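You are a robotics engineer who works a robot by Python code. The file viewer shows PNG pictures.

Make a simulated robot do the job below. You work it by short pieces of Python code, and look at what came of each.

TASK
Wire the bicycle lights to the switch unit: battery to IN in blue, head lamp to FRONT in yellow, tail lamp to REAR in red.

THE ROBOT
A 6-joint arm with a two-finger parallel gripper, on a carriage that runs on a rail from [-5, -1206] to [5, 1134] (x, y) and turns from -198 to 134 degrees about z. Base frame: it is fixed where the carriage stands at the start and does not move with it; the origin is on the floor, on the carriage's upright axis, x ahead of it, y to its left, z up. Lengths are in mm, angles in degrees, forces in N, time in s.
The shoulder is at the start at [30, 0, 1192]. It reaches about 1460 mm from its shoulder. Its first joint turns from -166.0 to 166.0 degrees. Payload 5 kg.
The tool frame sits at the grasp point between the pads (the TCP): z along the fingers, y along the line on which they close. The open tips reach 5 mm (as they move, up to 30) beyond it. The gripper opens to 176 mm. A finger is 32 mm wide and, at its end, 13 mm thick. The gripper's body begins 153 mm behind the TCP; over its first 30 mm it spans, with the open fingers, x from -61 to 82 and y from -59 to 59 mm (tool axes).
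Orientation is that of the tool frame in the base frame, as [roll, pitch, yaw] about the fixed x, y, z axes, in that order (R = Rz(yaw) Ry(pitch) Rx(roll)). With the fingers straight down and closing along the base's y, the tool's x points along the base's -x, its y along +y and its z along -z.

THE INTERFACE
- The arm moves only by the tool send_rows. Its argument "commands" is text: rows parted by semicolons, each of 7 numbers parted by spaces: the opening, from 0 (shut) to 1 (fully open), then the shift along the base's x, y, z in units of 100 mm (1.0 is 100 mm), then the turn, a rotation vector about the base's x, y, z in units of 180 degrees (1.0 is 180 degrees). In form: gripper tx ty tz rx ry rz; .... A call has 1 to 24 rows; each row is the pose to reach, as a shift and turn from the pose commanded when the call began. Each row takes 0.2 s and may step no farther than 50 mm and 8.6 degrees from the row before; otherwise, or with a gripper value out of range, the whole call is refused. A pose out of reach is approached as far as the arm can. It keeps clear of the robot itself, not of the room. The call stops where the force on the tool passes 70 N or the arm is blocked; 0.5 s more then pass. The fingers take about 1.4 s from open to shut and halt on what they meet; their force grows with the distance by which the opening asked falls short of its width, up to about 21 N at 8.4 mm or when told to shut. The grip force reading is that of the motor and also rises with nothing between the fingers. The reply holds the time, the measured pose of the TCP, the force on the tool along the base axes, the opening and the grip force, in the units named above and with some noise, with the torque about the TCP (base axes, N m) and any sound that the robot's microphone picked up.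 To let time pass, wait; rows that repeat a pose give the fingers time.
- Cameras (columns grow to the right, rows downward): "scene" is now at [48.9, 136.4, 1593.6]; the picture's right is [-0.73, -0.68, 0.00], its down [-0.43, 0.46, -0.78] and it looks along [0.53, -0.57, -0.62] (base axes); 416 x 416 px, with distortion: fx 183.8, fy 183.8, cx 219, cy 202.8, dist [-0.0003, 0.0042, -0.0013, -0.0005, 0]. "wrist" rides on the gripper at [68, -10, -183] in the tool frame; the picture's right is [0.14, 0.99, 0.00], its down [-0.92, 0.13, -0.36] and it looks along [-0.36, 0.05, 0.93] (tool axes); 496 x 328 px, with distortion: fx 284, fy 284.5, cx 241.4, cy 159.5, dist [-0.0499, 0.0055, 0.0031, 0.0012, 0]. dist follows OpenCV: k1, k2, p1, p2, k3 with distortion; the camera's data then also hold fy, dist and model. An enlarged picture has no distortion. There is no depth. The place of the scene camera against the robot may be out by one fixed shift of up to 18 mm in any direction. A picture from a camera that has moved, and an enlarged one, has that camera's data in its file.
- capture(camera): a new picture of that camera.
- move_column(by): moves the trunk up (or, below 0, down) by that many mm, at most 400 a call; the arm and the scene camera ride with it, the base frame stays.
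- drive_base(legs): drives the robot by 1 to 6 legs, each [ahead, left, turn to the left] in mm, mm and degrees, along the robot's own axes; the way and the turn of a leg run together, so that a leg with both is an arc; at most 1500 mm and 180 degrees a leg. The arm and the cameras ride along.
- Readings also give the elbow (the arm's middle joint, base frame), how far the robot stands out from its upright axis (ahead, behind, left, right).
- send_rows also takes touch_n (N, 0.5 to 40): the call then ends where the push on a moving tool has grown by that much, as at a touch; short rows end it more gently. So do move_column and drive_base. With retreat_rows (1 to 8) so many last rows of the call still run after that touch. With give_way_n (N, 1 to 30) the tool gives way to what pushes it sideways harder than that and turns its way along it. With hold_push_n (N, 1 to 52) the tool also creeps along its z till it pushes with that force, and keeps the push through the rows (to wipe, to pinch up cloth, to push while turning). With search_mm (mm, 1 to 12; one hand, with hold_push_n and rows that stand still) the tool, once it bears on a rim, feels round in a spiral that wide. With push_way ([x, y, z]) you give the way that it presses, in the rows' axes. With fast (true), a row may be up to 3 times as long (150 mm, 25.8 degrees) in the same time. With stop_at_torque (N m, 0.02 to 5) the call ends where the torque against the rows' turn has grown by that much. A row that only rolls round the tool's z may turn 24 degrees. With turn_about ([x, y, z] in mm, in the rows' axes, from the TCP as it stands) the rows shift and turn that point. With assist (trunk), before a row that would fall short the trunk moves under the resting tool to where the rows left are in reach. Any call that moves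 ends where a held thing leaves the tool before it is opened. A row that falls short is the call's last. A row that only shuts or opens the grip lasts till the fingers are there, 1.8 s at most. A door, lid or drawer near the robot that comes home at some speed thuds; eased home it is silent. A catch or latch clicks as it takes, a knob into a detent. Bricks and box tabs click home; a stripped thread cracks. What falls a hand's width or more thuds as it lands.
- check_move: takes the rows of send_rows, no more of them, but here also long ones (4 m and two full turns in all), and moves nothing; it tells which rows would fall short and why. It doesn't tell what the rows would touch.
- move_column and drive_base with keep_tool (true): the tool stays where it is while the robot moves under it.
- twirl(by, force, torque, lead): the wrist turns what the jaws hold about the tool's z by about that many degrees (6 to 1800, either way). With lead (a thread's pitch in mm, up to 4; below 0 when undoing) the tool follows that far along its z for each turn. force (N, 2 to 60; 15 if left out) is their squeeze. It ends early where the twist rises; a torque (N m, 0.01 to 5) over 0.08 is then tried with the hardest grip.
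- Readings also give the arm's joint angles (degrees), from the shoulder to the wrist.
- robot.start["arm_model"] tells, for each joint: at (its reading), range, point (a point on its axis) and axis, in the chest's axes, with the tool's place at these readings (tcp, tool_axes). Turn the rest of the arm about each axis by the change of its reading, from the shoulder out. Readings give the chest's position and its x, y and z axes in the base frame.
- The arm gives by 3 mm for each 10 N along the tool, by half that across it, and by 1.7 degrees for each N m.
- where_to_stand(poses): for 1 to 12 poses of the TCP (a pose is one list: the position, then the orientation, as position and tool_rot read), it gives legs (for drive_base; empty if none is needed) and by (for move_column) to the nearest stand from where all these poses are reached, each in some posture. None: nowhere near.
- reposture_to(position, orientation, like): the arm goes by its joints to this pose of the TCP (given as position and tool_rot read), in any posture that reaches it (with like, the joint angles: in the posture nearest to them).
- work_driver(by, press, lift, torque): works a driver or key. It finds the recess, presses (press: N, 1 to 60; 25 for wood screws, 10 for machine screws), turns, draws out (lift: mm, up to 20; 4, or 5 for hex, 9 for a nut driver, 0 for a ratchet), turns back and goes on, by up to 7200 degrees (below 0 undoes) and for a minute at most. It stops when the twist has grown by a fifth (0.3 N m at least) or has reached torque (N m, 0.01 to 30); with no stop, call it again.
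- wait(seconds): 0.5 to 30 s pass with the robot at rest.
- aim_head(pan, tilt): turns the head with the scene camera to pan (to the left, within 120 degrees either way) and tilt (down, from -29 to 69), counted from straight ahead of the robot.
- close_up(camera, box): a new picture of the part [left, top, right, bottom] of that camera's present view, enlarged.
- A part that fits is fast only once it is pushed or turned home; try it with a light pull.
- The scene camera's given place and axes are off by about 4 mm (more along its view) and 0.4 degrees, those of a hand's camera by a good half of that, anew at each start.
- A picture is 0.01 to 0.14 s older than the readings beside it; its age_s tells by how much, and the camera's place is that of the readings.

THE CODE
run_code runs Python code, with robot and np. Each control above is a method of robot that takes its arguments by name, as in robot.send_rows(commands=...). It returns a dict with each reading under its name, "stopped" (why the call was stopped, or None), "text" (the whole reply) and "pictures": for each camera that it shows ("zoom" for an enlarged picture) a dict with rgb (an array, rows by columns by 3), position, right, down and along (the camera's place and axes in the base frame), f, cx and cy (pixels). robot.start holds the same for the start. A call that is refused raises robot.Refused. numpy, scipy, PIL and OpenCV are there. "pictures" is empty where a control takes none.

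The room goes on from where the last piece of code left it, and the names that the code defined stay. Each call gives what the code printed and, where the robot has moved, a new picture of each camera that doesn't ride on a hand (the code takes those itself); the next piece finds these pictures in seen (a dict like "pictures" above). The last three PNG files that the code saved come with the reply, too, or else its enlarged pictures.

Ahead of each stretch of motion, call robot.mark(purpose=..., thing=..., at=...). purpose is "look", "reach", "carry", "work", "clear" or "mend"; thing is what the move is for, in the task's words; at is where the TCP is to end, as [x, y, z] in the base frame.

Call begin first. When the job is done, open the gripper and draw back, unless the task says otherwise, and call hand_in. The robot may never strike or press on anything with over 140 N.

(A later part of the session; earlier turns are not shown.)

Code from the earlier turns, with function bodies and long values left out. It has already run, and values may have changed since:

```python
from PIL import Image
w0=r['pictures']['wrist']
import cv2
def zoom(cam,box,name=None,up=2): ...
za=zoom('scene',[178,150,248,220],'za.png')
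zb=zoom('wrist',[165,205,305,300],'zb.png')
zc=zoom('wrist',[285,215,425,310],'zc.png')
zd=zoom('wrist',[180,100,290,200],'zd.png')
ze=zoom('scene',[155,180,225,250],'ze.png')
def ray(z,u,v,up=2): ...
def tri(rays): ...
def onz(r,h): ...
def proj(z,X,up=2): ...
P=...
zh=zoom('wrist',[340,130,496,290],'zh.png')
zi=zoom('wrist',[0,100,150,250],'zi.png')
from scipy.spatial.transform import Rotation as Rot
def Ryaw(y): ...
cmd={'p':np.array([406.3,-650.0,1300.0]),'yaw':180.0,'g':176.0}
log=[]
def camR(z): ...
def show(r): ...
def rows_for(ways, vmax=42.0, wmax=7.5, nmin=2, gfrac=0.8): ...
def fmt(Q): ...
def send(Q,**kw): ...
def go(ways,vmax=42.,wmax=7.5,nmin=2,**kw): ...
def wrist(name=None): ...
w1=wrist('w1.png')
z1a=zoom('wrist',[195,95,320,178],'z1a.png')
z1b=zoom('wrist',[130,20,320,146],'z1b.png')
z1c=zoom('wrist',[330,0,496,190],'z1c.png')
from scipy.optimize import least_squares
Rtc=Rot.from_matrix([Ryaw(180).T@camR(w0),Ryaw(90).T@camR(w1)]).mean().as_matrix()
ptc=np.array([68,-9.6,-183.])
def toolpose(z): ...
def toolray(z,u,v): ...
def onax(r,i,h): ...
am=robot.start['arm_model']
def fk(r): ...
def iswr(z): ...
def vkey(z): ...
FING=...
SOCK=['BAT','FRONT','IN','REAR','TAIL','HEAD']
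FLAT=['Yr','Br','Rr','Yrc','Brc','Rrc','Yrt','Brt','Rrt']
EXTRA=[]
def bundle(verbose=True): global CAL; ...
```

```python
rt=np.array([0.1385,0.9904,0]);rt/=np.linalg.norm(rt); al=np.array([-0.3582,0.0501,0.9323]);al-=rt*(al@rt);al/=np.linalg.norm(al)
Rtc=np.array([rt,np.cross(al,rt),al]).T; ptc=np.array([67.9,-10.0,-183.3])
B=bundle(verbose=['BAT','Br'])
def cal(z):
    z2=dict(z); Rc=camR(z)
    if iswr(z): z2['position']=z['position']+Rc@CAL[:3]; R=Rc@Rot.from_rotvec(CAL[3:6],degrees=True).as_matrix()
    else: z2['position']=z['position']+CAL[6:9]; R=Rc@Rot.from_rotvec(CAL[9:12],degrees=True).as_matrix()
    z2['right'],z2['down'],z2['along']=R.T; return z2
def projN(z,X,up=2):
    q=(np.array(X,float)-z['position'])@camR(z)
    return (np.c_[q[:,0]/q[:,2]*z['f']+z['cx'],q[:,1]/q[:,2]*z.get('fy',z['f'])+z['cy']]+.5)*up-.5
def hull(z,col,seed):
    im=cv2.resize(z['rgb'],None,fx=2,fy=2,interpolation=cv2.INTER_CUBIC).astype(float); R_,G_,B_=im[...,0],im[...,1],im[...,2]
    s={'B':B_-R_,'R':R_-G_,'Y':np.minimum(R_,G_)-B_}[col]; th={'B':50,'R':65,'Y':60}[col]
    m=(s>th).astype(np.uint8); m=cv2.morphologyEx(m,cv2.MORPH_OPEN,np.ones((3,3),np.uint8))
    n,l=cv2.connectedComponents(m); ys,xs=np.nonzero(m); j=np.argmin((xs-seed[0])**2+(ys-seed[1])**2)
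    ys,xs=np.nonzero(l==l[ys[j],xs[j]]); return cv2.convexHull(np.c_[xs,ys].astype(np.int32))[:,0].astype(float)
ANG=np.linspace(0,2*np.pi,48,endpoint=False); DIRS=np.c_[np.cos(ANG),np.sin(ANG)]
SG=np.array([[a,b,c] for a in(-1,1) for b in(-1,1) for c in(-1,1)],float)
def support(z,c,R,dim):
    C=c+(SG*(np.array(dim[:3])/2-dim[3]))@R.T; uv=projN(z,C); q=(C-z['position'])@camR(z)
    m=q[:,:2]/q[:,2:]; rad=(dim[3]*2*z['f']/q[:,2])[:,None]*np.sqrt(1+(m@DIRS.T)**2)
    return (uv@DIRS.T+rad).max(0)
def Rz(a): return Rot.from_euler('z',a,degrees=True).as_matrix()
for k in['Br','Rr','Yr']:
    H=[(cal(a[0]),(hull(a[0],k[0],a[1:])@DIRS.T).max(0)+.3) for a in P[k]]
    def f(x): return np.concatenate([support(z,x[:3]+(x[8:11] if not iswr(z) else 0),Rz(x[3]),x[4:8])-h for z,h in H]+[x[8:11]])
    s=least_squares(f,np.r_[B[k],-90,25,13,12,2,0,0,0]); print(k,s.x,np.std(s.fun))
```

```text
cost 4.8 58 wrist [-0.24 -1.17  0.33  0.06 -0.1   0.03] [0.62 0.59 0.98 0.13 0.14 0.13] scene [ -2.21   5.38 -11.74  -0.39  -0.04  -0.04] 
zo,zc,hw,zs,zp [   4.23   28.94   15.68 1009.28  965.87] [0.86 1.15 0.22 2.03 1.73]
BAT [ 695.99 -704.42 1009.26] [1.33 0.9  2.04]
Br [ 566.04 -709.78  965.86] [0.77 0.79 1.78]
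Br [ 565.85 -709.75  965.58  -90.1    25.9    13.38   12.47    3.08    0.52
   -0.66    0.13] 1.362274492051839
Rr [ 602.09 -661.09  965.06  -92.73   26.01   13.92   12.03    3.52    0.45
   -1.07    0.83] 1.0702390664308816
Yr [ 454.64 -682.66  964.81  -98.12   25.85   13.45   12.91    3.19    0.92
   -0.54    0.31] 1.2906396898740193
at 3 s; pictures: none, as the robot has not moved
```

```python
DIM=[26,13.6,12.4,3.2]
def tcam(z):
    T,R=toolpose(z); c=cal(z); z2=dict(c); z2['position']=R.T@(c['position']-T)
    for k in('right','down','along'): z2[k]=R.T@c[k]
    return z2
def kn(obs):
    rs=[]
    for a,sgn,hw,zt in obs:
        p,d=ray(tcam(a[0]),*a[1:]); S=np.array([1,sgn,1]); rs.append((p*S-np.array([0,hw,zt]),d*S))
    return tri(rs)
print(kn([((zi,312,133),-1,88,4.3),((zh,695,203),1,88,4.3),((w1,379,269),-1,16.1,29),((z1a,835,421),1,16.1,29)]))
print(kn([((zi,130,300),-1,88,4.3),((zh,850,395),1,88,4.3),((z1a,78,580),-1,16.1,29)]))
print('knuckle outer',onax(ray(tcam(z1a),962,470),0,14), 'upper',onax(ray(tcam(w1),650,369),0,17.5),onax(ray(tcam(w1),693,388),0,14))
# lamp fronts
for n,v in {'lens':[(za,152,366),(zc,629,461)],'tail top R':[(za,338,266),(zc,250,420)],'tail top L':[(za,255,311),(zc,430,435)],'bat top':[(za,641,190),(zb,331,294),(z1c,675,449)]}.items():
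    print(n,tri([ray(cal(a[0]),*a[1:]) for a in v]))
print('lamp top',onax(ray(cal(za),160,288),0,700))
for k,(u,v) in {'Rl':(212,493),'Rlc':(262,463),'Rlt':(165,518),'Bl':(404,506),'Blc':(450,473),'Blt':(361,534),'Yl':(433,595),'Ylc':(484,564),'Ylt':(383,620)}.items():
    print(k,onz(ray(cal(ze),u,v),965.6))
print('Yl',onz(ray(cal(zh),802,210),965.6))
print('can',onz(ray(cal(ze),273,325),960), 'board',onz(ray(cal(za),126,619),959.5),onz(ray(cal(z1c),459,608),959.5))
```

```text
(array([ 16.27,  19.29, -42.27]), [np.float64(0.16162740422818772), np.float64(0.05265743171101354), np.float64(0.5567267963762633), np.float64(0.7057487184534914)])
(array([ 15.38,   4.66, -90.33]), [np.float64(0.5803745704863115), np.float64(0.43840322384559255), np.float64(0.149242265980402)])
knuckle outer [ 14.    45.49 -14.28] upper [ 17.5   34.97 -66.08] [ 14.    46.23 -65.82]
lens (array([ 709.71, -350.46, 1070.19]), [np.float64(0.8600143824426646), np.float64(0.8600143824427556)])
tail top R (array([ 708.13, -462.12, 1073.31]), [np.float64(0.11632611104311628), np.float64(0.11632611104278859)])
tail top L (array([ 707.65, -409.87, 1072.08]), [np.float64(0.03283168496917589), np.float64(0.03283168496912479)])
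bat top (array([ 698.44, -670.92, 1036.17]), [np.float64(0.6333920248505082), np.float64(0.34136821131021117), np.float64(0.5080156033035467)])
lamp top [ 700.   -352.55 1111.33]
Rl [ 629.3  -160.42  965.6 ]
Rlc [ 628.69 -184.42  965.6 ]
Rlt [ 631.33 -139.53  965.6 ]
Bl [ 567.95 -208.02  965.6 ]
Blc [ 568.89 -232.61  965.6 ]
Blt [ 568.3  -186.72  965.6 ]
Yl [ 523.29 -185.19  965.6 ]
Ylc [ 521.28 -208.98  965.6 ]
Ylt [ 527.29 -164.25  965.6 ]
Yl [ 522.15 -181.8   965.6 ]
can [ 700.91 -243.37  960.  ] board [ 695.1  -309.66  959.5 ] [ 691.93 -753.26  959.5 ]
at 3 s; pictures: none, as the robot has not moved
```

```python
robot.mark(purpose='reach',thing="blue lead's first plug",at=[566,-704,991])
r=go([(565.9,-703.7,999,90,30)],vmax=35)
def tp(z):
    p,R=toolpose(z); return p,Rot.from_matrix(R).as_euler('xyz',degrees=True)
BOX=[185,100,310,205]
z2=zoom('wrist',BOX,'z2.png'); print(tp(z2),fk(r)[0])
z2b=zoom('wrist',[270,0,496,220],'z2b.png')
z2c=zoom('wrist',[60,40,200,140],'z2c.png')
```

```text
{'stopped': None, 'time': 4.9, 'position': [564.6, -702.7, 1000.9], 'tool_rot': [-179.8, -0.1, 90.1], 'contact_force': [1.2, -0.4, 0.7], 'ft_torque': [-0.01, -0.03, -0.03], 'width': 29.0, 'grip_force': 0.1}
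   > joints allow a turn about the tool's z of: [130.0, -210.0]
z2.png (324, 496, 3) {'f': 875.1, 'cx': 229.1, 'cy': 184.1}
(array([ 566.89, -704.5 , 1000.76]), array([-179.68,    0.  ,   90.09])) [ 565.01 -704.01  999.35]
z2b.png (324, 496, 3) {'f': 397.8, 'cx': 115.5, 'cy': 237.5}
z2c.png (324, 496, 3) {'f': 881.6, 'cx': 604.0, 'cy': 384.8}
at 5 s; pictures: scene, z2.png, z2b.png, z2c.png
```

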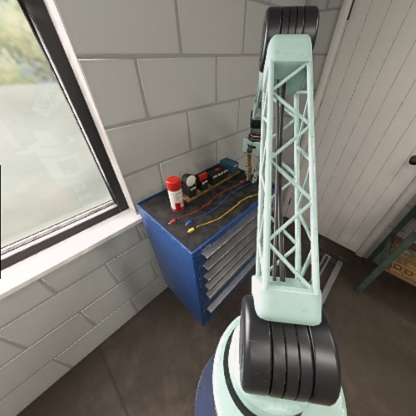

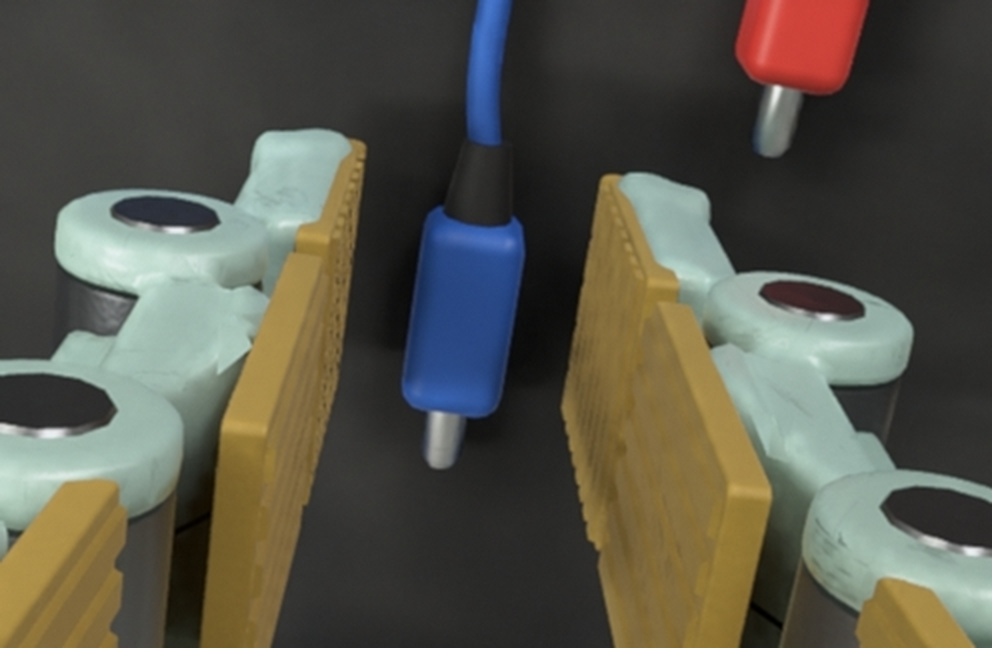

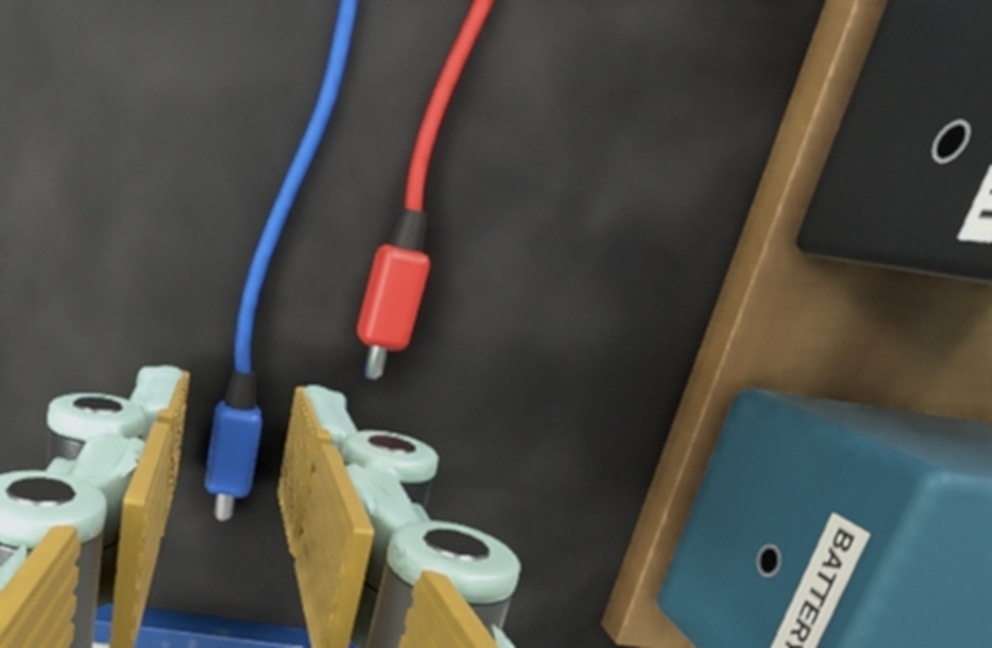

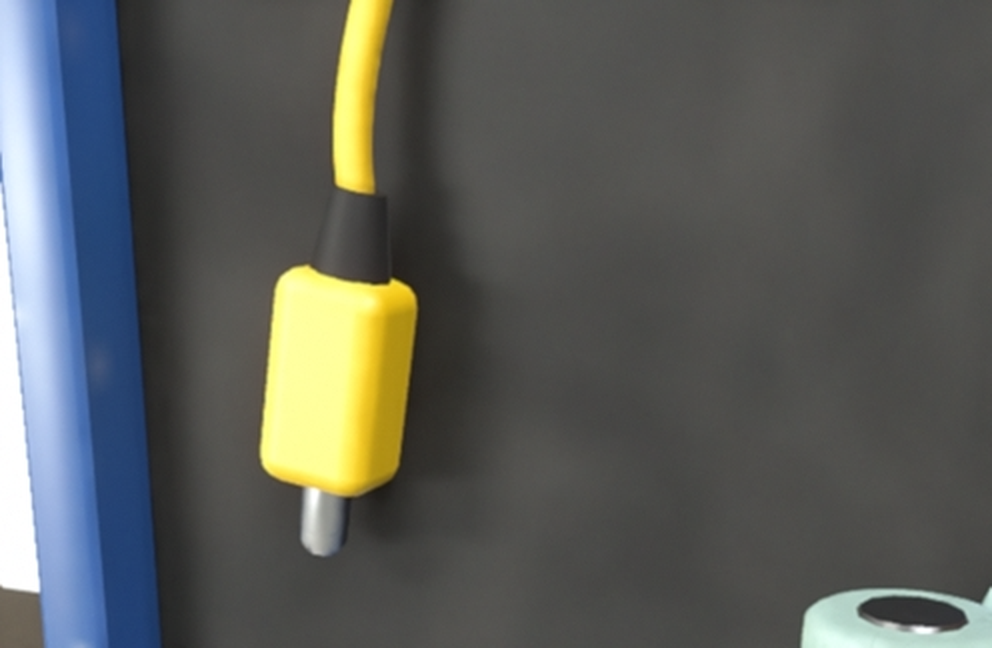

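```python
def fuse(z,r,c=None):
    pc,R=toolpose(z); pf,Rf=fk(r)
    if c is None: p=0.55*pf+0.25*pc+0.2*np.array(r['position'])
    else: p=0.4*pf+0.3*np.array(c)+0.18*pc+0.12*np.array(r['position'])
    return p,R
def fix(zs,r,c=None):
    p,R=fuse(zs[0],r,c)
    for z in zs: z['position']=p+R@ptc
    print('tcp',p,Rot.from_matrix(R).as_euler('xyz',degrees=True)); return p
fix([w0,zb,zc,zd,zh,zi],robot.start)
fix([w1,z1a,z1b,z1c],log[0][1],log[0][0]['p'])
fix([z2,z2b,z2c],log[1][1],log[1][0]['p'])
def ring(z,u,v,w=30):
    im=cv2.resize(z['rgb'],None,fx=2,fy=2,interpolation=cv2.INTER_CUBIC).astype(float)[...,0]
    u0,v0=max(0,int(u-w)),max(0,int(v-w)); a=im[v0:int(v+w),u0:int(u+w)]; bg=np.median(a)
    ys,xs=np.nonzero(a>bg+0.4*(a.max()-bg)); e=cv2.fitEllipse(np.c_[xs,ys].astype(np.float32))
    return (z,round(e[0][0]+u0,1),round(e[0][1]+v0,1))
P['BAT'].append(ring(z2b,768,560,24));P['FRONT'].append(ring(z2b,951,141,25));print(P['BAT'][-1][1:],P['FRONT'][-1][1:])
P['Br'].append((z2,463.5,311));P['Brc'].append((z2,486,144));P['Brt'].append((z2,440,468))
P['Rr'].append((z2b,394,297));P['Rrc'].append((z2b,415,210));P['Rrt'].append((z2,769,157))
P['Yr'].append((z2c,339,380));P['Yrc'].append((z2c,356,191));P['Yrt'].append((z2c,322,556))
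B=bundle()
for k in['Br','Rr','Yr']:
    H=[(cal(a[0]),(hull(a[0],k[0],a[1:])@DIRS.T).max(0)+.3) for a in P[k]]
    def f(x): return np.concatenate([support(z,x[:3]+(x[8:11] if not iswr(z) else 0),Rz(x[3]),x[4:8])-h for z,h in H]+[x[8:11]])
    s=least_squares(f,np.r_[B[k],-90,25,13,12,2,0,0,0]); print(k,s.x,np.std(s.fun))
```

```text
tcp [ 406.41 -649.29 1300.12] [ 179.92    0.03 -179.99]
tcp [ 558.19 -698.9  1085.  ] [-179.69   -0.04   90.07]
tcp [ 565.57 -703.85  999.69] [-179.68    0.     90.09]
(768.3, 560.2) (950.7, 140.9)
cost 6.4 80 wrist [-0.24 -1.21  0.29  0.05 -0.1   0.04] [0.59 0.57 0.98 0.12 0.13 0.13] scene [ -1.85   5.54 -11.22  -0.41  -0.02  -0.06] 
zo,zc,hw,zs,zp [   4.23   28.96   15.68 1009.38  966.27] [0.86 1.15 0.22 1.51 1.31]
[[ 0.03 -0.09  0.   -0.06 -0.01 -0.  ]
 [-0.03 -0.05  0.   -0.01  0.01 -0.06]
 [ 0.01  0.13  0.01  0.03 -0.02  0.03]]
BAT [ 695.92 -704.4  1009.36] [0.95 0.72 1.52]
FRONT [ 696.31 -609.85 1009.39] [0.96 0.65 1.51]
IN [ 696.54 -565.08 1009.35] [1.07 0.76 1.53]
REAR [ 696.94 -520.27 1009.42] [1.12 0.8  1.53]
TAIL [ 697.08 -435.64 1009.38] [1.25 0.93 1.54]
HEAD [ 697.49 -351.   1009.38] [1.4  1.11 1.55]
Yr [ 454.8  -682.29  966.28] [0.58 0.58 1.34]
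Br [ 565.85 -709.56  966.22] [0.53 0.6  1.38]
Rr [ 602.1  -660.83  966.26] [0.66 0.63 1.39]
Yrc [ 457.51 -659.75  966.17] [0.57 0.56 1.34]
Brc [ 565.42 -686.84  966.18] [0.53 0.57 1.38]
Rrc [ 602.58 -638.16  966.18] [0.67 0.62 1.39]
Yrt [ 452.04 -704.61  966.47] [0.6  0.61 1.35]
Brt [ 565.79 -732.05  966.32] [0.54 0.65 1.38]
Rrt [ 601.18 -683.52  966.31] [0.6  0.6  1.39]
Br [ 565.55 -709.31  966.89  -90.66   25.57   12.95   12.22    2.74    0.29
   -0.31   -0.41] 1.519067154896843
Rr [ 601.81 -660.83  965.92  -92.79   25.99   13.85   11.99    3.48    0.37
   -0.87    0.51] 1.062761705871449
Yr [ 454.56 -682.31  966.02  -98.17   25.59   12.89   13.13    2.77    0.72
   -0.43   -0.3 ] 1.4054391678140012
at 5 s; pictures: none, as the robot has not moved
```

```python
r=send([(565.9,-703.5,994,90,30),(565.9,-703.4,990.5,90,30)],touch_n=4)
if not r['stopped']:
    r=send([(565.9,-703.4,990.5,90,0)])
z3=zoom('wrist',BOX,'z3.png'); fix([z3],r,cmd['p'])
```

```text
{'stopped': None, 'time': 5.8, 'position': [566.0, -702.7, 991.7], 'tool_rot': [-179.8, -0.1, 90.1], 'contact_force': [0.5, -0.1, 0.0], 'ft_torque': [-0.03, 0.0, -0.02], 'width': 29.6, 'grip_force': 0.0}
   > joints allow a turn about the tool's z of: [130.0, -210.0]
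{'stopped': None, 'time': 6.6, 'position': [565.9, -702.7, 991.7], 'tool_rot': [-179.8, -0.1, 90.1], 'contact_force': [0.0, 0.0, -0.4], 'ft_torque': [-0.04, 0.0, 0.02], 'width': 12.9, 'grip_force': 20.2}
   > mean force: [0.37, -0.2, -0.23]
   > joints allow a turn about the tool's z of: [130.0, -210.0]
z3.png (324, 496, 3) {'f': 875.1, 'cx': 229.1, 'cy': 184.1}
tcp [ 565.42 -703.57  990.38] [-179.74   -0.04   90.14]
at 7 s; pictures: scene, z3.png
```

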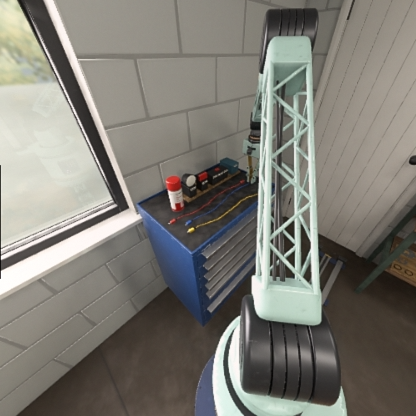

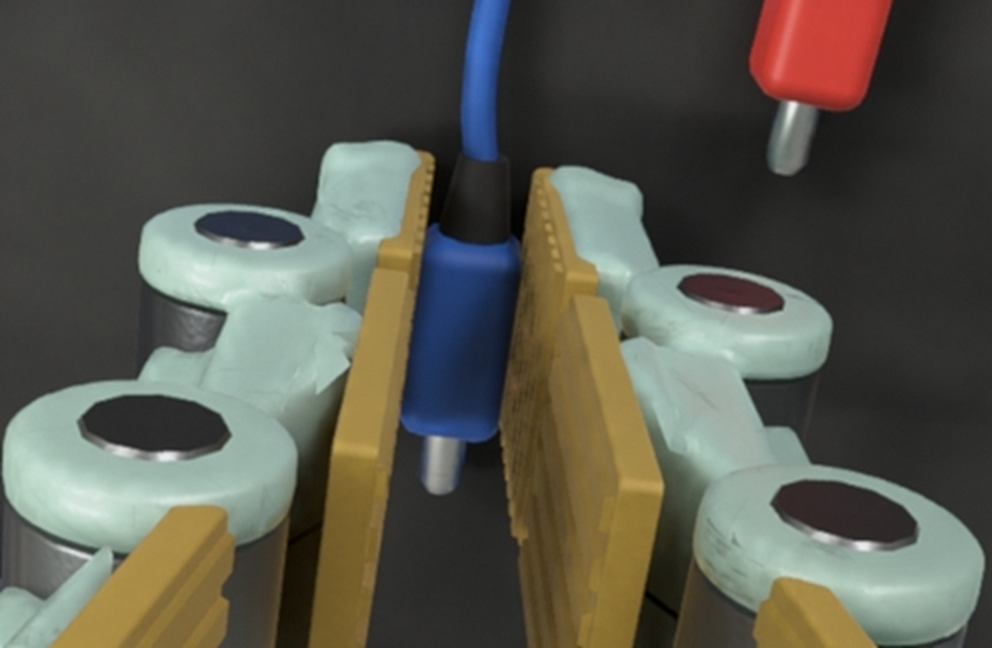

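```python
print(onax(ray(tcam(z3),438,494),2,24.2),onax(ray(tcam(z3),483,158),2,24.2))
robot.mark(purpose='carry',thing="blue plug to the battery socket",at=[662,-704,1034])
r=go([(566,-716,1014,96,0),(584,-760,1033,130,0),(632,-745,1034,168,0),(655,-707,1033.6,179.6,0),(662,-704.4,1033.6,179.7,0)],vmax=25)
z4=zoom('wrist',BOX,'z4.png'); w4=wrist('w4.png'); p4=fix([z4,w4],r,cmd['p'])
print(projN(cal(z4),[B['BAT']]))
```

```text
[-28.12   0.06  24.2 ] [17.08 -0.52 24.2 ]
{'stopped': 'stopped in row 5: the held thing left the tool; the commanded pose is now the measured one', 'time': 7.9, 'position': [573.3, -746.2, 1028.6], 'tool_rot': [179.9, -0.3, 115.1], 'contact_force': [0.3, -0.4, -0.8], 'ft_torque': [0.05, -0.01, 0.0], 'width': 0.0, 'grip_force': 13.8}
   > joints allow a turn about the tool's z of: [160.0, -180.0]
   > stopped in row 5: the held thing left the tool; the commanded pose is now the measured one
z4.png (324, 496, 3) {'f': 875.1, 'cx': 229.1, 'cy': 184.1}
tcp [ 599.61 -734.84 1029.77] [179.91  -0.03 115.05]
[[1227.31  499.23]]
at 8 s; pictures: scene, z4.png, w4.png
```

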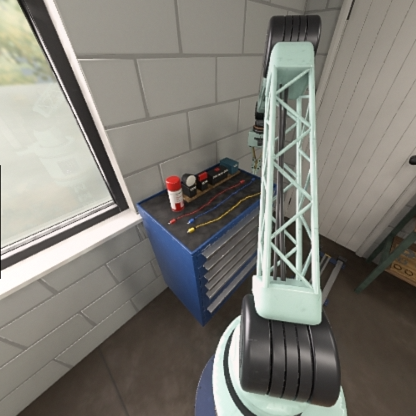

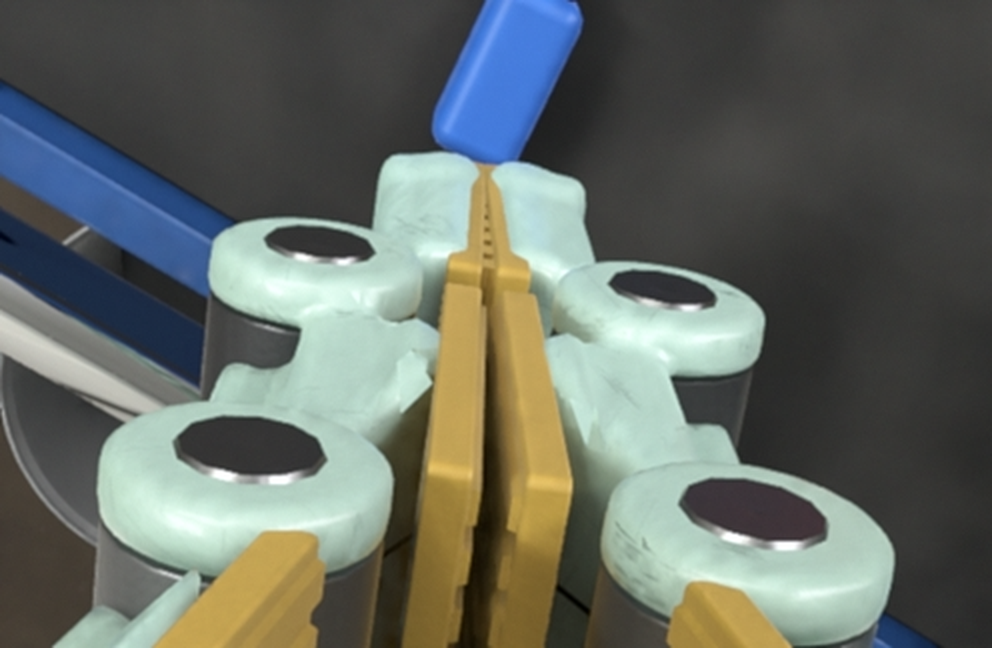

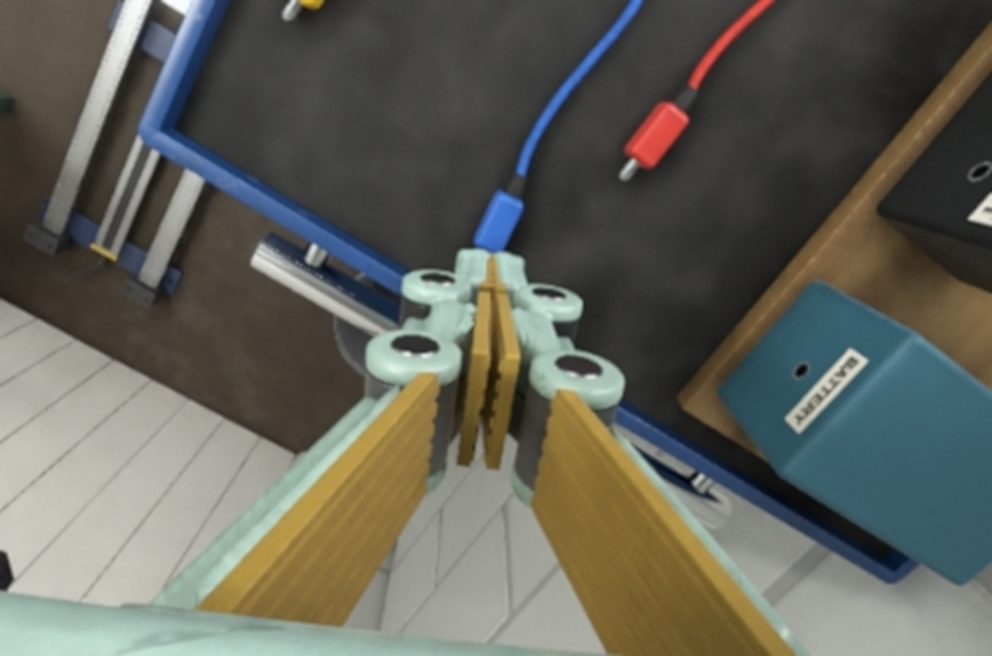

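```python
r4=r
z4=zoom('wrist',[200,50,370,162],'z4.png'); z4b=zoom('wrist',[330,60,496,220],'z4b.png'); w4=wrist(); z4t=zoom('wrist',BOX)
p4=fix([z4,z4b,w4,z4t],r4); print(fk(r4)[0])
cmd['p']=p4.copy(); cmd['yaw']=115.07
zs4=zoom('scene',[210,130,280,200],'zs4.png')
print(onz(ray(cal(w4),499,221),966.2),onz(ray(cal(w4),521,175),966.2))
```

```text
z4.png (324, 496, 3) {'f': 806.3, 'cx': 121.6, 'cy': 317.3}
z4b.png (324, 496, 3) {'f': 552.2, 'cx': -32.2, 'cy': 203.9}
None (324, 496, 3) {'f': 875.1, 'cx': 229.1, 'cy': 184.1}
tcp [ 572.89 -747.82 1028.15] [179.91  -0.03 115.05]
[ 572.08 -748.29 1027.2 ]
zs4.png (416, 416, 3) {'f': 1091.8, 'cx': 53.4, 'cy': 432.0}
[ 566.4  -727.24  966.2 ] [ 563.37 -705.84  966.2 ]
at 8 s; pictures: z4.png, z4b.png, zs4.png
```

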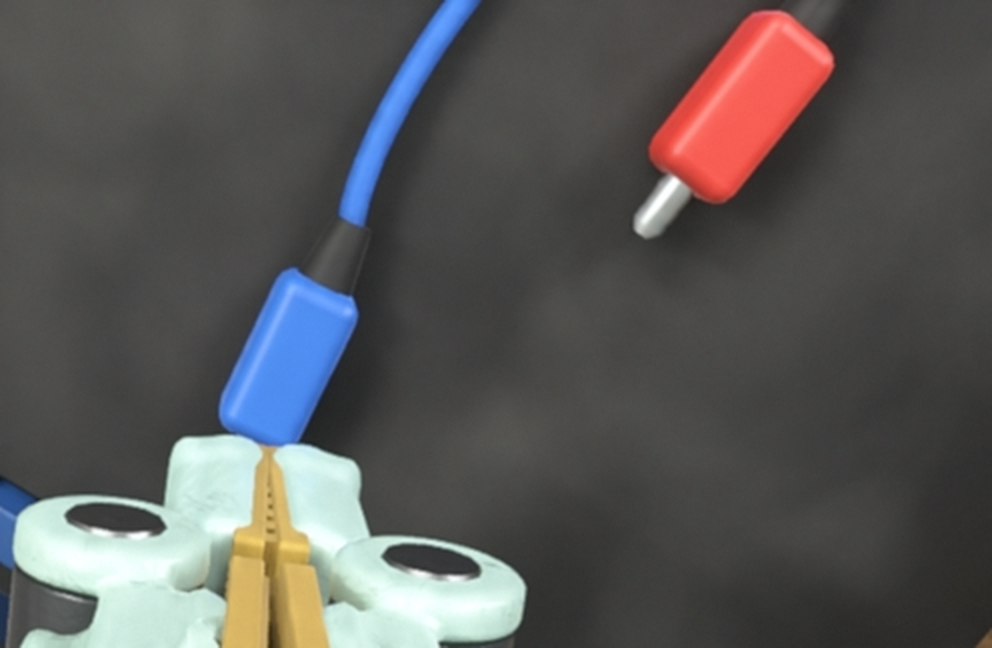

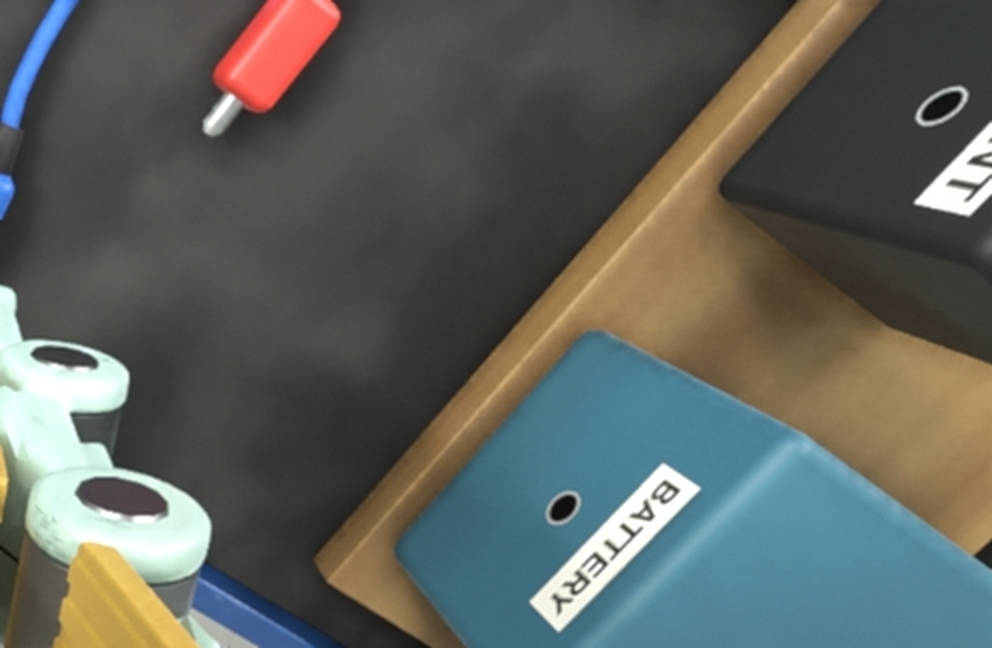

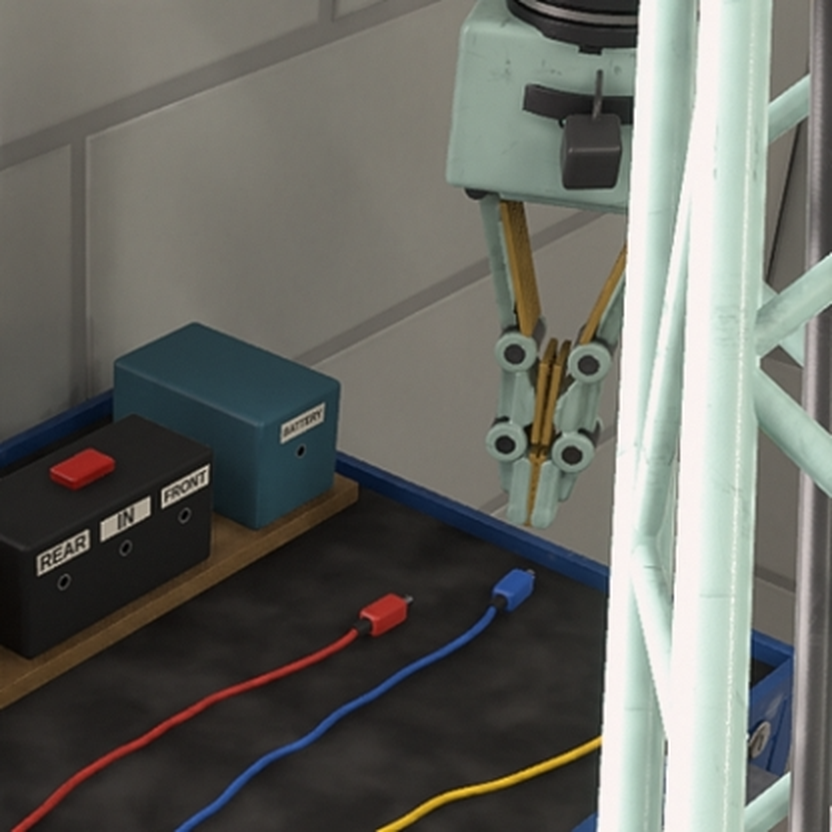

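```python
P['BAT'].append(ring(z4b,563,508,26));P['FRONT'].append(ring(z4b,941,106,29));print(P['BAT'][-1][1:],P['FRONT'][-1][1:])
P['Rr'].append((z4,741.5,106.5));P['Rrt'].append((z4,641,236));P['Rrt'].append((z3,785,175))
B=bundle()
T,R=toolpose(z4)
for n,v in {'tip':[(zs4,528,525),(z4,268,446)],'hubL':[(zs4,572,455),(z4,115,520)],'hubR':[(zs4,505,443),(z4,431,561)],'upL':[(zs4,589,365),(w4,413,346)],'upR':[(zs4,514,353.5),(w4,578,366)]}.items():
    X,e=tri([ray(cal(a[0]),*a[1:]) for a in v]); print(n,X,R.T@(X-T),np.round(e,2))
a=Image.fromarray(z3['rgb']).crop((170,60,310,290)).resize((560,920),Image.LANCZOS); b=Image.fromarray(z2['rgb']).crop((160,60,320,290)).resize((640,920),Image.LANCZOS)
im=Image.new('RGB',(1200,920)); im.paste(a,(0,0)); im.paste(b,(560,0)); im=im.point(lambda v:int(255*(v/255)**0.65)); im.save('cmp.png')
```

```text
(562.8, 507.4) (941.5, 105.7)
cost 9.3 90 wrist [-0.37 -1.1   0.34  0.08 -0.07  0.08] [0.58 0.56 0.97 0.12 0.13 0.12] scene [ -2.18   5.92 -11.05  -0.42  -0.02  -0.06] 
zo,zc,hw,zs,zp [   4.24   28.95   15.68 1008.96  965.82] [0.86 1.15 0.22 1.42 1.28]
[[ 0.02 -0.11  0.02 -0.08 -0.01  0.01]
 [ 0.13  0.08  0.37  0.08 -0.09 -0.06]
 [-0.08 -0.07 -0.12 -0.01  0.03 -0.04]
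 [-0.07 -0.04 -0.01 -0.01  0.02 -0.01]
 [ 0.    0.14 -0.22  0.02  0.01  0.05]]
BAT [ 695.95 -704.43 1008.99] [0.84 0.6  1.43]
FRONT [ 696.32 -609.88 1008.93] [0.85 0.58 1.41]
IN [ 696.58 -565.09 1008.93] [0.98 0.69 1.44]
REAR [ 696.99 -520.26 1009.  ] [1.04 0.73 1.44]
TAIL [ 697.15 -435.57 1008.96] [1.17 0.86 1.45]
HEAD [ 697.58 -350.88 1008.96] [1.33 1.03 1.46]
Yr [ 454.65 -682.36  965.85] [0.52 0.53 1.32]
Br [ 565.78 -709.65  965.79] [0.47 0.53 1.35]
Rr [ 602.18 -661.04  965.76] [0.55 0.5  1.36]
Yrc [ 457.36 -659.8   965.75] [0.52 0.52 1.32]
Brc [ 565.35 -686.91  965.75] [0.47 0.5  1.35]
Rrc [ 602.55 -638.2   965.74] [0.62 0.55 1.36]
Yrt [ 451.89 -704.69  966.04] [0.54 0.56 1.33]
Brt [ 565.72 -732.15  965.89] [0.48 0.57 1.36]
Rrt [ 601.22 -683.6   965.86] [0.49 0.47 1.36]
tip [ 566.2  -733.12 1002.7 ] [16.14  0.12 25.46] [0.23 0.23]
hubL [ 550.24 -739.47 1046.9 ] [ 17.17 -16.95 -18.77] [0.28 0.28]
hubR [ 580.87 -724.73 1048.05] [ 17.54  17.04 -19.87] [0.46 0.46]
upL [ 548.84 -740.54 1096.48] [ 16.81 -18.59 -68.35] [0.39 0.39]
upR [ 582.21 -724.7  1096.87] [ 17.03  18.34 -68.69] [0.53 0.53]
at 8 s; pictures: cmp.png
```

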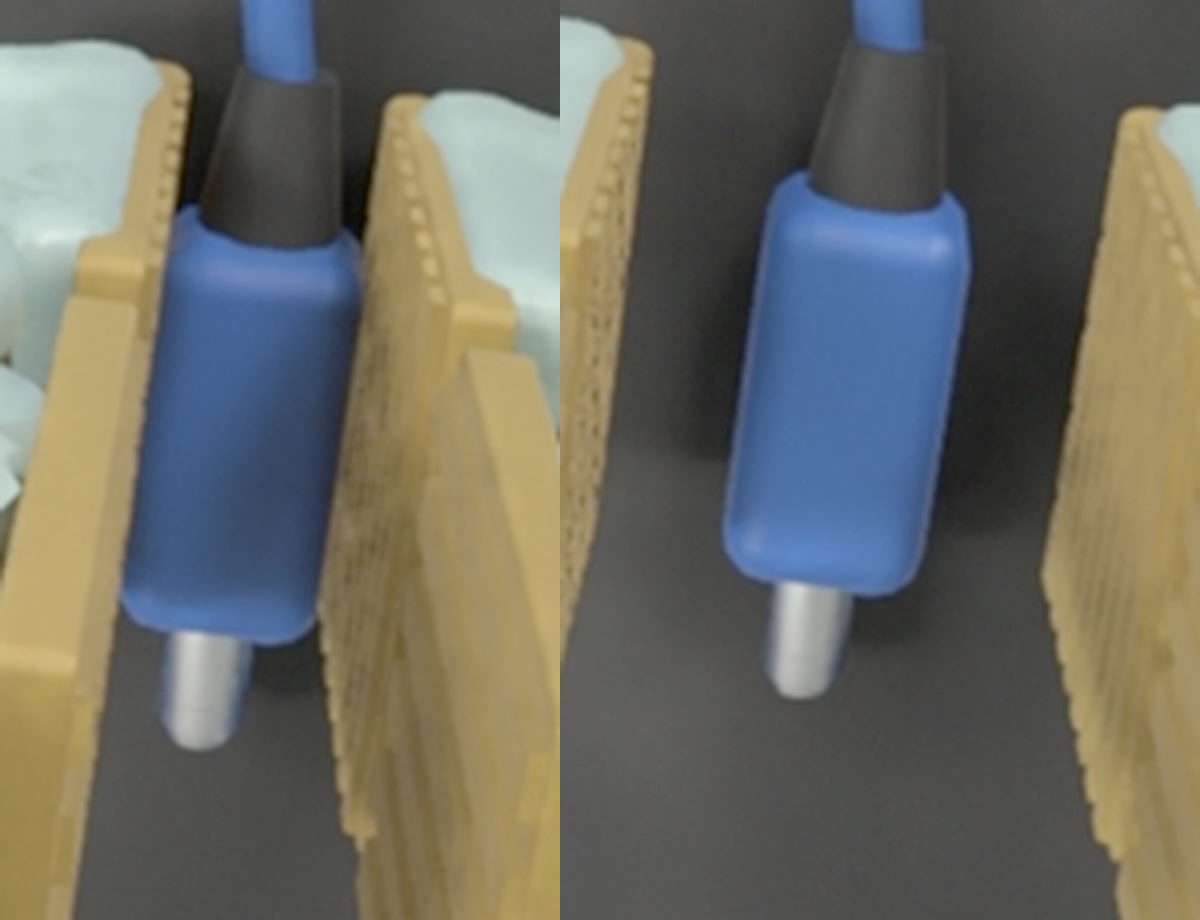

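```python
import inspect
def bundle(verbose=True):
    names=list(P); views=sorted({vkey(a[0]) for v in P.values() for a in v if iswr(a[0])})
    X0=np.array([tri([ray(*a) for a in P[k]])[0] if len(P[k])>1 else onz(ray(*P[k][0]),966) for k in names])
    nv=len(views); obs=[]
    for i,k in enumerate(names):
        for a in P[k]:
            z=a[0]; p,d=ray(*a); Rc=camR(z); dc=np.linalg.solve(Rc,d)
            obs.append((i,iswr(z),views.index(vkey(z)) if iswr(z) else -1,p,Rc,dc[:2]/dc[2],(0.6 if k in SOCK else 1.2)/min(z['f'],1100)))
    def res(x):
        wt,wr,st,sr=x[0:3],x[3:6],x[6:9],x[9:12]; zo,zc_,hw,zs,zp=x[12:17]
        V=x[17:17+6*nv].reshape(nv,6); X=x[17+6*nv:].reshape(-1,3)
        Wr=Rot.from_rotvec(wr,degrees=True).as_matrix(); Sr=Rot.from_rotvec(sr,degrees=True).as_matrix(); Vr=Rot.from_rotvec(V[:,3:],degrees=True).as_matrix()
        o=[wt/np.array([1.8,1.8,3]),wr/0.2,st/9,sr/0.35,(V[:,:3]/0.5).ravel(),(V[:,3:]/0.07).ravel(),[(zo-4)/2,(zc_-27)/3,(hw-15.7)/0.4]]
        for i,isw,vi,p,Rc,m,sg in obs:
            if isw: c=p+Rc@wt+V[vi,:3]; R=Vr[vi]@Rc@Wr
            else: c=p+st; R=Rc@Sr
            q=R.T@(X[i]-c); o.append((q[:2]/q[2]-m)/sg)
        for a,(fx,fy,t) in FING:
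            p,d=ray(*a); dc=camR(a[0]).T@d
            q=(Rtc@Wr).T@(np.array([np.sign(fx)*hw,fy,zo if t=='o' else zc_])-ptc-Rtc@wt); o.append((q[:2]/q[2]-dc[:2]/dc[2])/0.004)
        for i,k in enumerate(names):
            if k in SOCK: o.append([(X[i,2]-zs)/0.3])
            if k in FLAT: o.append([(X[i,2]-zp)/0.5])
        for k,ax,val,sg in EXTRA:
            o.append([((zp if k=='zp' else X[names.index(k),ax])-val)/sg])
        return np.concatenate(o)
    x0=np.r_[np.zeros(12),4.5,27,15.7,1010,966,np.zeros(6*nv),X0.ravel()]
    s=least_squares(res,x0,loss='soft_l1',f_scale=2); x=s.x; sd=np.sqrt(np.diag(np.linalg.inv(s.jac.T@s.jac)))
    X=x[17+6*nv:].reshape(-1,3); SD=sd[17+6*nv:].reshape(-1,3)
    print('cost',round(s.cost,1),len(s.fun)-len(x),'wrist',x[:6],sd[:6],'scene',x[6:12],'\nzo,zc,hw,zs,zp',x[12:17],sd[12:17])
    for k,a,b in zip(names,X,SD):
        if verbose is True or k in verbose: print(k,a,b)
    global CAL; CAL=x[:17]
    return dict(zip(names,X))
P.update({'tip':[(zs4,528,525),(z4,268,446)],'hubL':[(zs4,572,455),(z4,115,520)],'hubR':[(zs4,505,443),(z4,431,561)]})
B=bundle(SOCK+['tip','Br','Rr','Yr']); print(R.T@(B['tip']-T))
DIM=[25.8,13.1,12.8,2.9]
def fitplug(z,col,seed,a0,zc=None):
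    c=cal(z); h=(hull(z,col,seed)@DIRS.T).max(0)+.3; zz=CAL[16] if zc is None else zc
    X=onz(ray(c,*seed),zz)
    s=least_squares(lambda x:support(c,np.r_[x[:2],zz],Rz(x[2]),DIM)-h,[X[0],X[1],a0],loss='soft_l1')
    s2=least_squares(lambda x:support(c,x[:3],Rz(x[3]),DIM)-h,[X[0],X[1],zz,a0],loss='soft_l1')
    print('plug',s.x,'rms',np.std(s.fun).round(2),' free z',s2.x); return s.x
pl=fitplug(z4,'B',(288,355),-82)
print('lip',onz(ray(cal(w4),400,270),966),onz(ray(cal(w4),620,404),966),onz(ray(cal(w4),170,130),966))
```

```text
cost 9.5 93 wrist [-0.26 -0.68 -0.59  0.09 -0.1   0.08] [0.6  0.71 1.53 0.11 0.12 0.14] scene [ -2.42   6.04 -10.25  -0.4   -0.03  -0.02] 
zo,zc,hw,zs,zp [   3.23   27.63   15.68 1009.98  966.71] [1.52 1.95 0.26 1.89 1.8 ]
BAT [ 695.88 -704.47 1010.  ] [0.85 0.65 1.9 ]
FRONT [ 696.25 -609.96 1009.94] [0.88 0.65 1.89]
IN [ 696.55 -565.17 1009.95] [1.01 0.75 1.91]
REAR [ 696.98 -520.34 1010.01] [1.07 0.8  1.91]
TAIL [ 697.19 -435.66 1009.98] [1.21 0.94 1.91]
HEAD [ 697.66 -350.96 1009.98] [1.38 1.12 1.92]
Yr [ 454.6  -682.34  966.74] [0.53 0.55 1.82]
Br [ 565.75 -709.69  966.67] [0.49 0.55 1.85]
Rr [ 602.16 -661.09  966.64] [0.58 0.54 1.85]
tip [ 566.5  -733.13 1003.54] [0.63 0.74 2.51]
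[16.    0.4  24.62]
plug [ 566.65 -728.06  -82.58] rms 1.48  free z [ 566.59 -727.99  967.21  -82.53]
lip [ 541.38 -770.06  966.  ] [ 666.58 -770.52  966.  ] [ 428.86 -769.45  966.  ]
at 8 s; pictures: none, as the robot has not moved
```

```python
def grasp_pose(pl,back=6.):
    a=np.radians(pl[2]); return pl[0]-back*np.cos(a),pl[1]-back*np.sin(a),pl[2]+180
def resync(r):
    w=wrist(); p,R=fuse(w,r); cmd['p']=p.copy(); y=Rot.from_matrix(R).as_euler('xyz',degrees=True)[2]%360; cmd['yaw']=y; print('resync',p,Rot.from_matrix(R).as_euler('xyz',degrees=True),'fk',fk(r)[0]); return p
gx,gy,gyaw=grasp_pose(pl)
robot.mark(purpose='mend',thing="blue lead's first plug",at=[gx,gy,986])
r=go([(gx,gy-2,1010,gyaw+1,30),(gx,gy,992,gyaw,30)],vmax=25)
r=send([(gx,gy,z,gyaw,30) for z in np.arange(990,979,-1.5)],touch_n=3)
z5=zoom('wrist',BOX,'z5.png')
if r['stopped']: resync(r)
```

```text
{'stopped': None, 'time': 9.3, 'position': [566.1, -721.6, 992.7], 'tool_rot': [180.0, 0.0, 97.7], 'contact_force': [0.2, 0.2, 0.1], 'ft_torque': [0.02, 0.02, 0.0], 'width': 30.5, 'grip_force': 0.0}
   > joints allow a turn about the tool's z of: [140.0, -200.0]
{'stopped': "stopped in row 5: the force on the tool changed by as much as was asked; the commanded pose now lies on the row's line, as far along as the tool got", 'time': 10.7, 'position': [565.0, -720.8, 988.3], 'tool_rot': [179.8, 0.0, 97.3], 'contact_force': [0.2, 0.4, -0.3], 'ft_torque': [0.02, 0.0, -0.03], 'width': 30.5, 'grip_force': 0.0}
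   > joints allow a turn about the tool's z of: [140.0, -200.0]
   > stopped in row 5: the force on the tool changed by as much as was asked; the commanded pose now lies on the row's line, as far along as the tool got
z5.png (324, 496, 3) {'f': 875.1, 'cx': 229.1, 'cy': 184.1}
resync [ 566.1  -721.34  988.25] [179.89   0.05  97.24] fk [ 566.17 -721.42  987.67]
at 11 s; pictures: scene, z5.png
```

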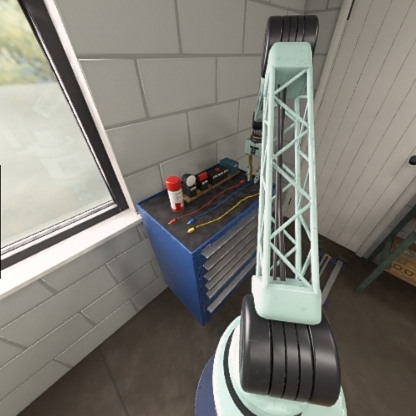

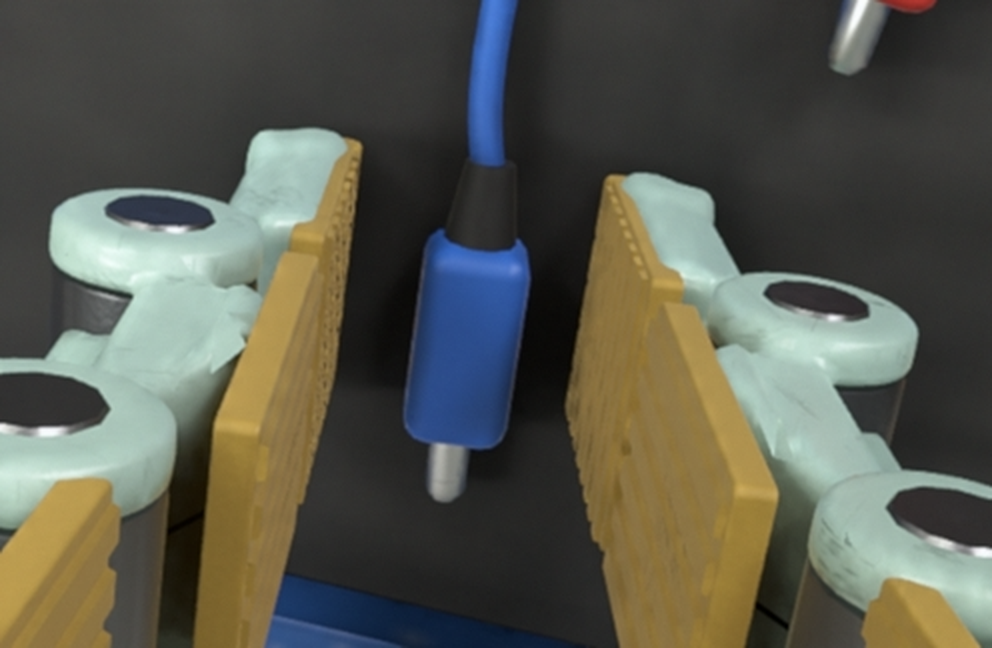

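```python
cmd['p']=np.array([gx,gy,988.0]);cmd['yaw']=gyaw
r=send([(gx,gy,987.2,gyaw,20),(gx,gy,986,gyaw,17),(gx,gy,986,gyaw,0)])
z6=zoom('wrist',BOX,'z6.png'); fix([z6],r,cmd['p'])
zs6=zoom('scene',[215,140,285,210],'zs6.png')
```

```text
{'stopped': None, 'time': 11.9, 'position': [565.3, -722.4, 987.9], 'tool_rot': [179.9, 0.0, 97.3], 'contact_force': [-1.1, 0.1, 1.9], 'ft_torque': [-0.04, 0.01, -0.02], 'width': 13.4, 'grip_force': 20.8}
   > joints allow a turn about the tool's z of: [140.0, -200.0]
z6.png (324, 496, 3) {'f': 875.1, 'cx': 229.1, 'cy': 184.1}
tcp [ 565.91 -722.05  986.71] [179.98   0.1   97.25]
zs6.png (416, 416, 3) {'f': 1091.8, 'cx': 23.7, 'cy': 372.5}
at 12 s; pictures: scene, z6.png, zs6.png
```

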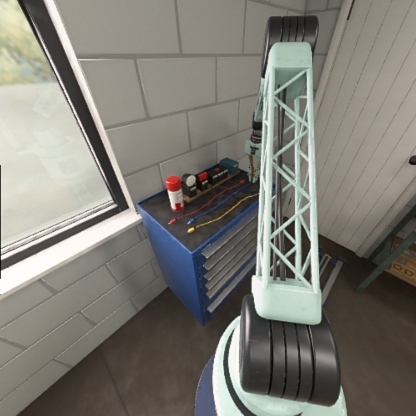

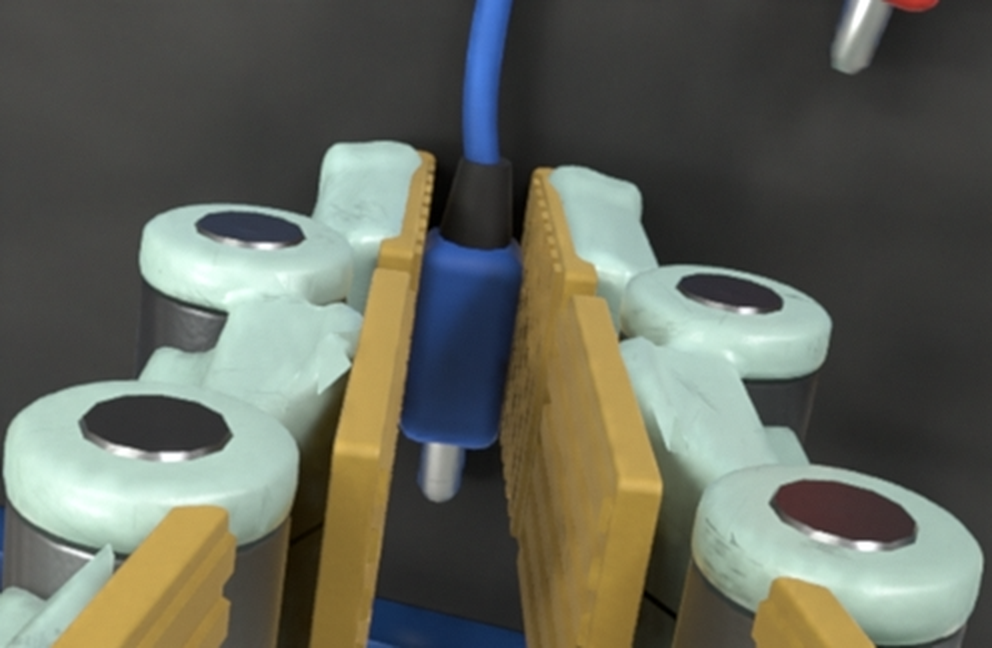

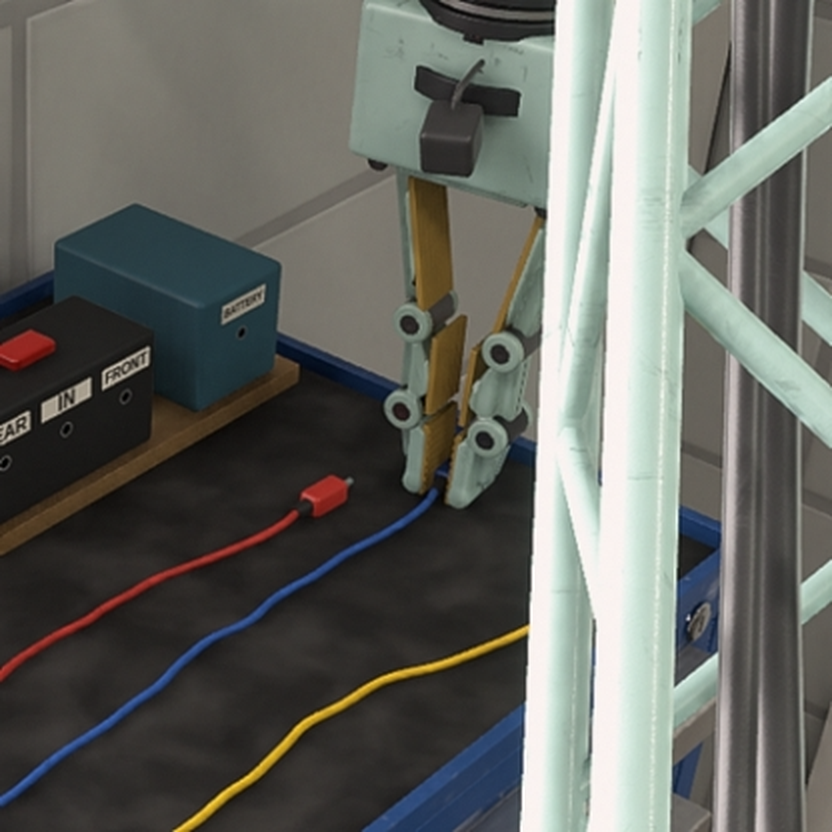

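```python
robot.mark(purpose='carry',thing="blue plug to the battery socket",at=[662,-704,1030])
r=go([(gx,gy-2,1005,gyaw+1,0),(gx+6,-742,1030,112,0)],vmax=14)
z7=zoom('wrist',BOX,'z7.png'); fix([z7],r)
zs7=zoom('scene',[160,130,280,250],'zs7.png')
```

```text
{'stopped': None, 'time': 13.6, 'position': [571.0, -742.0, 1030.2], 'tool_rot': [180.0, -0.3, 111.8], 'contact_force': [-0.5, 0.4, -0.5], 'ft_torque': [-0.02, -0.01, 0.0], 'width': 12.6, 'grip_force': 20.6}
   > joints allow a turn about the tool's z of: [150.0, -180.0]
z7.png (324, 496, 3) {'f': 875.1, 'cx': 229.1, 'cy': 184.1}
tcp [ 571.92 -742.2  1029.99] [179.98  -0.26 111.8 ]
zs7.png (416, 416, 3) {'f': 636.4, 'cx': 204.3, 'cy': 251.9}
at 14 s; pictures: scene, z7.png, zs7.png
```

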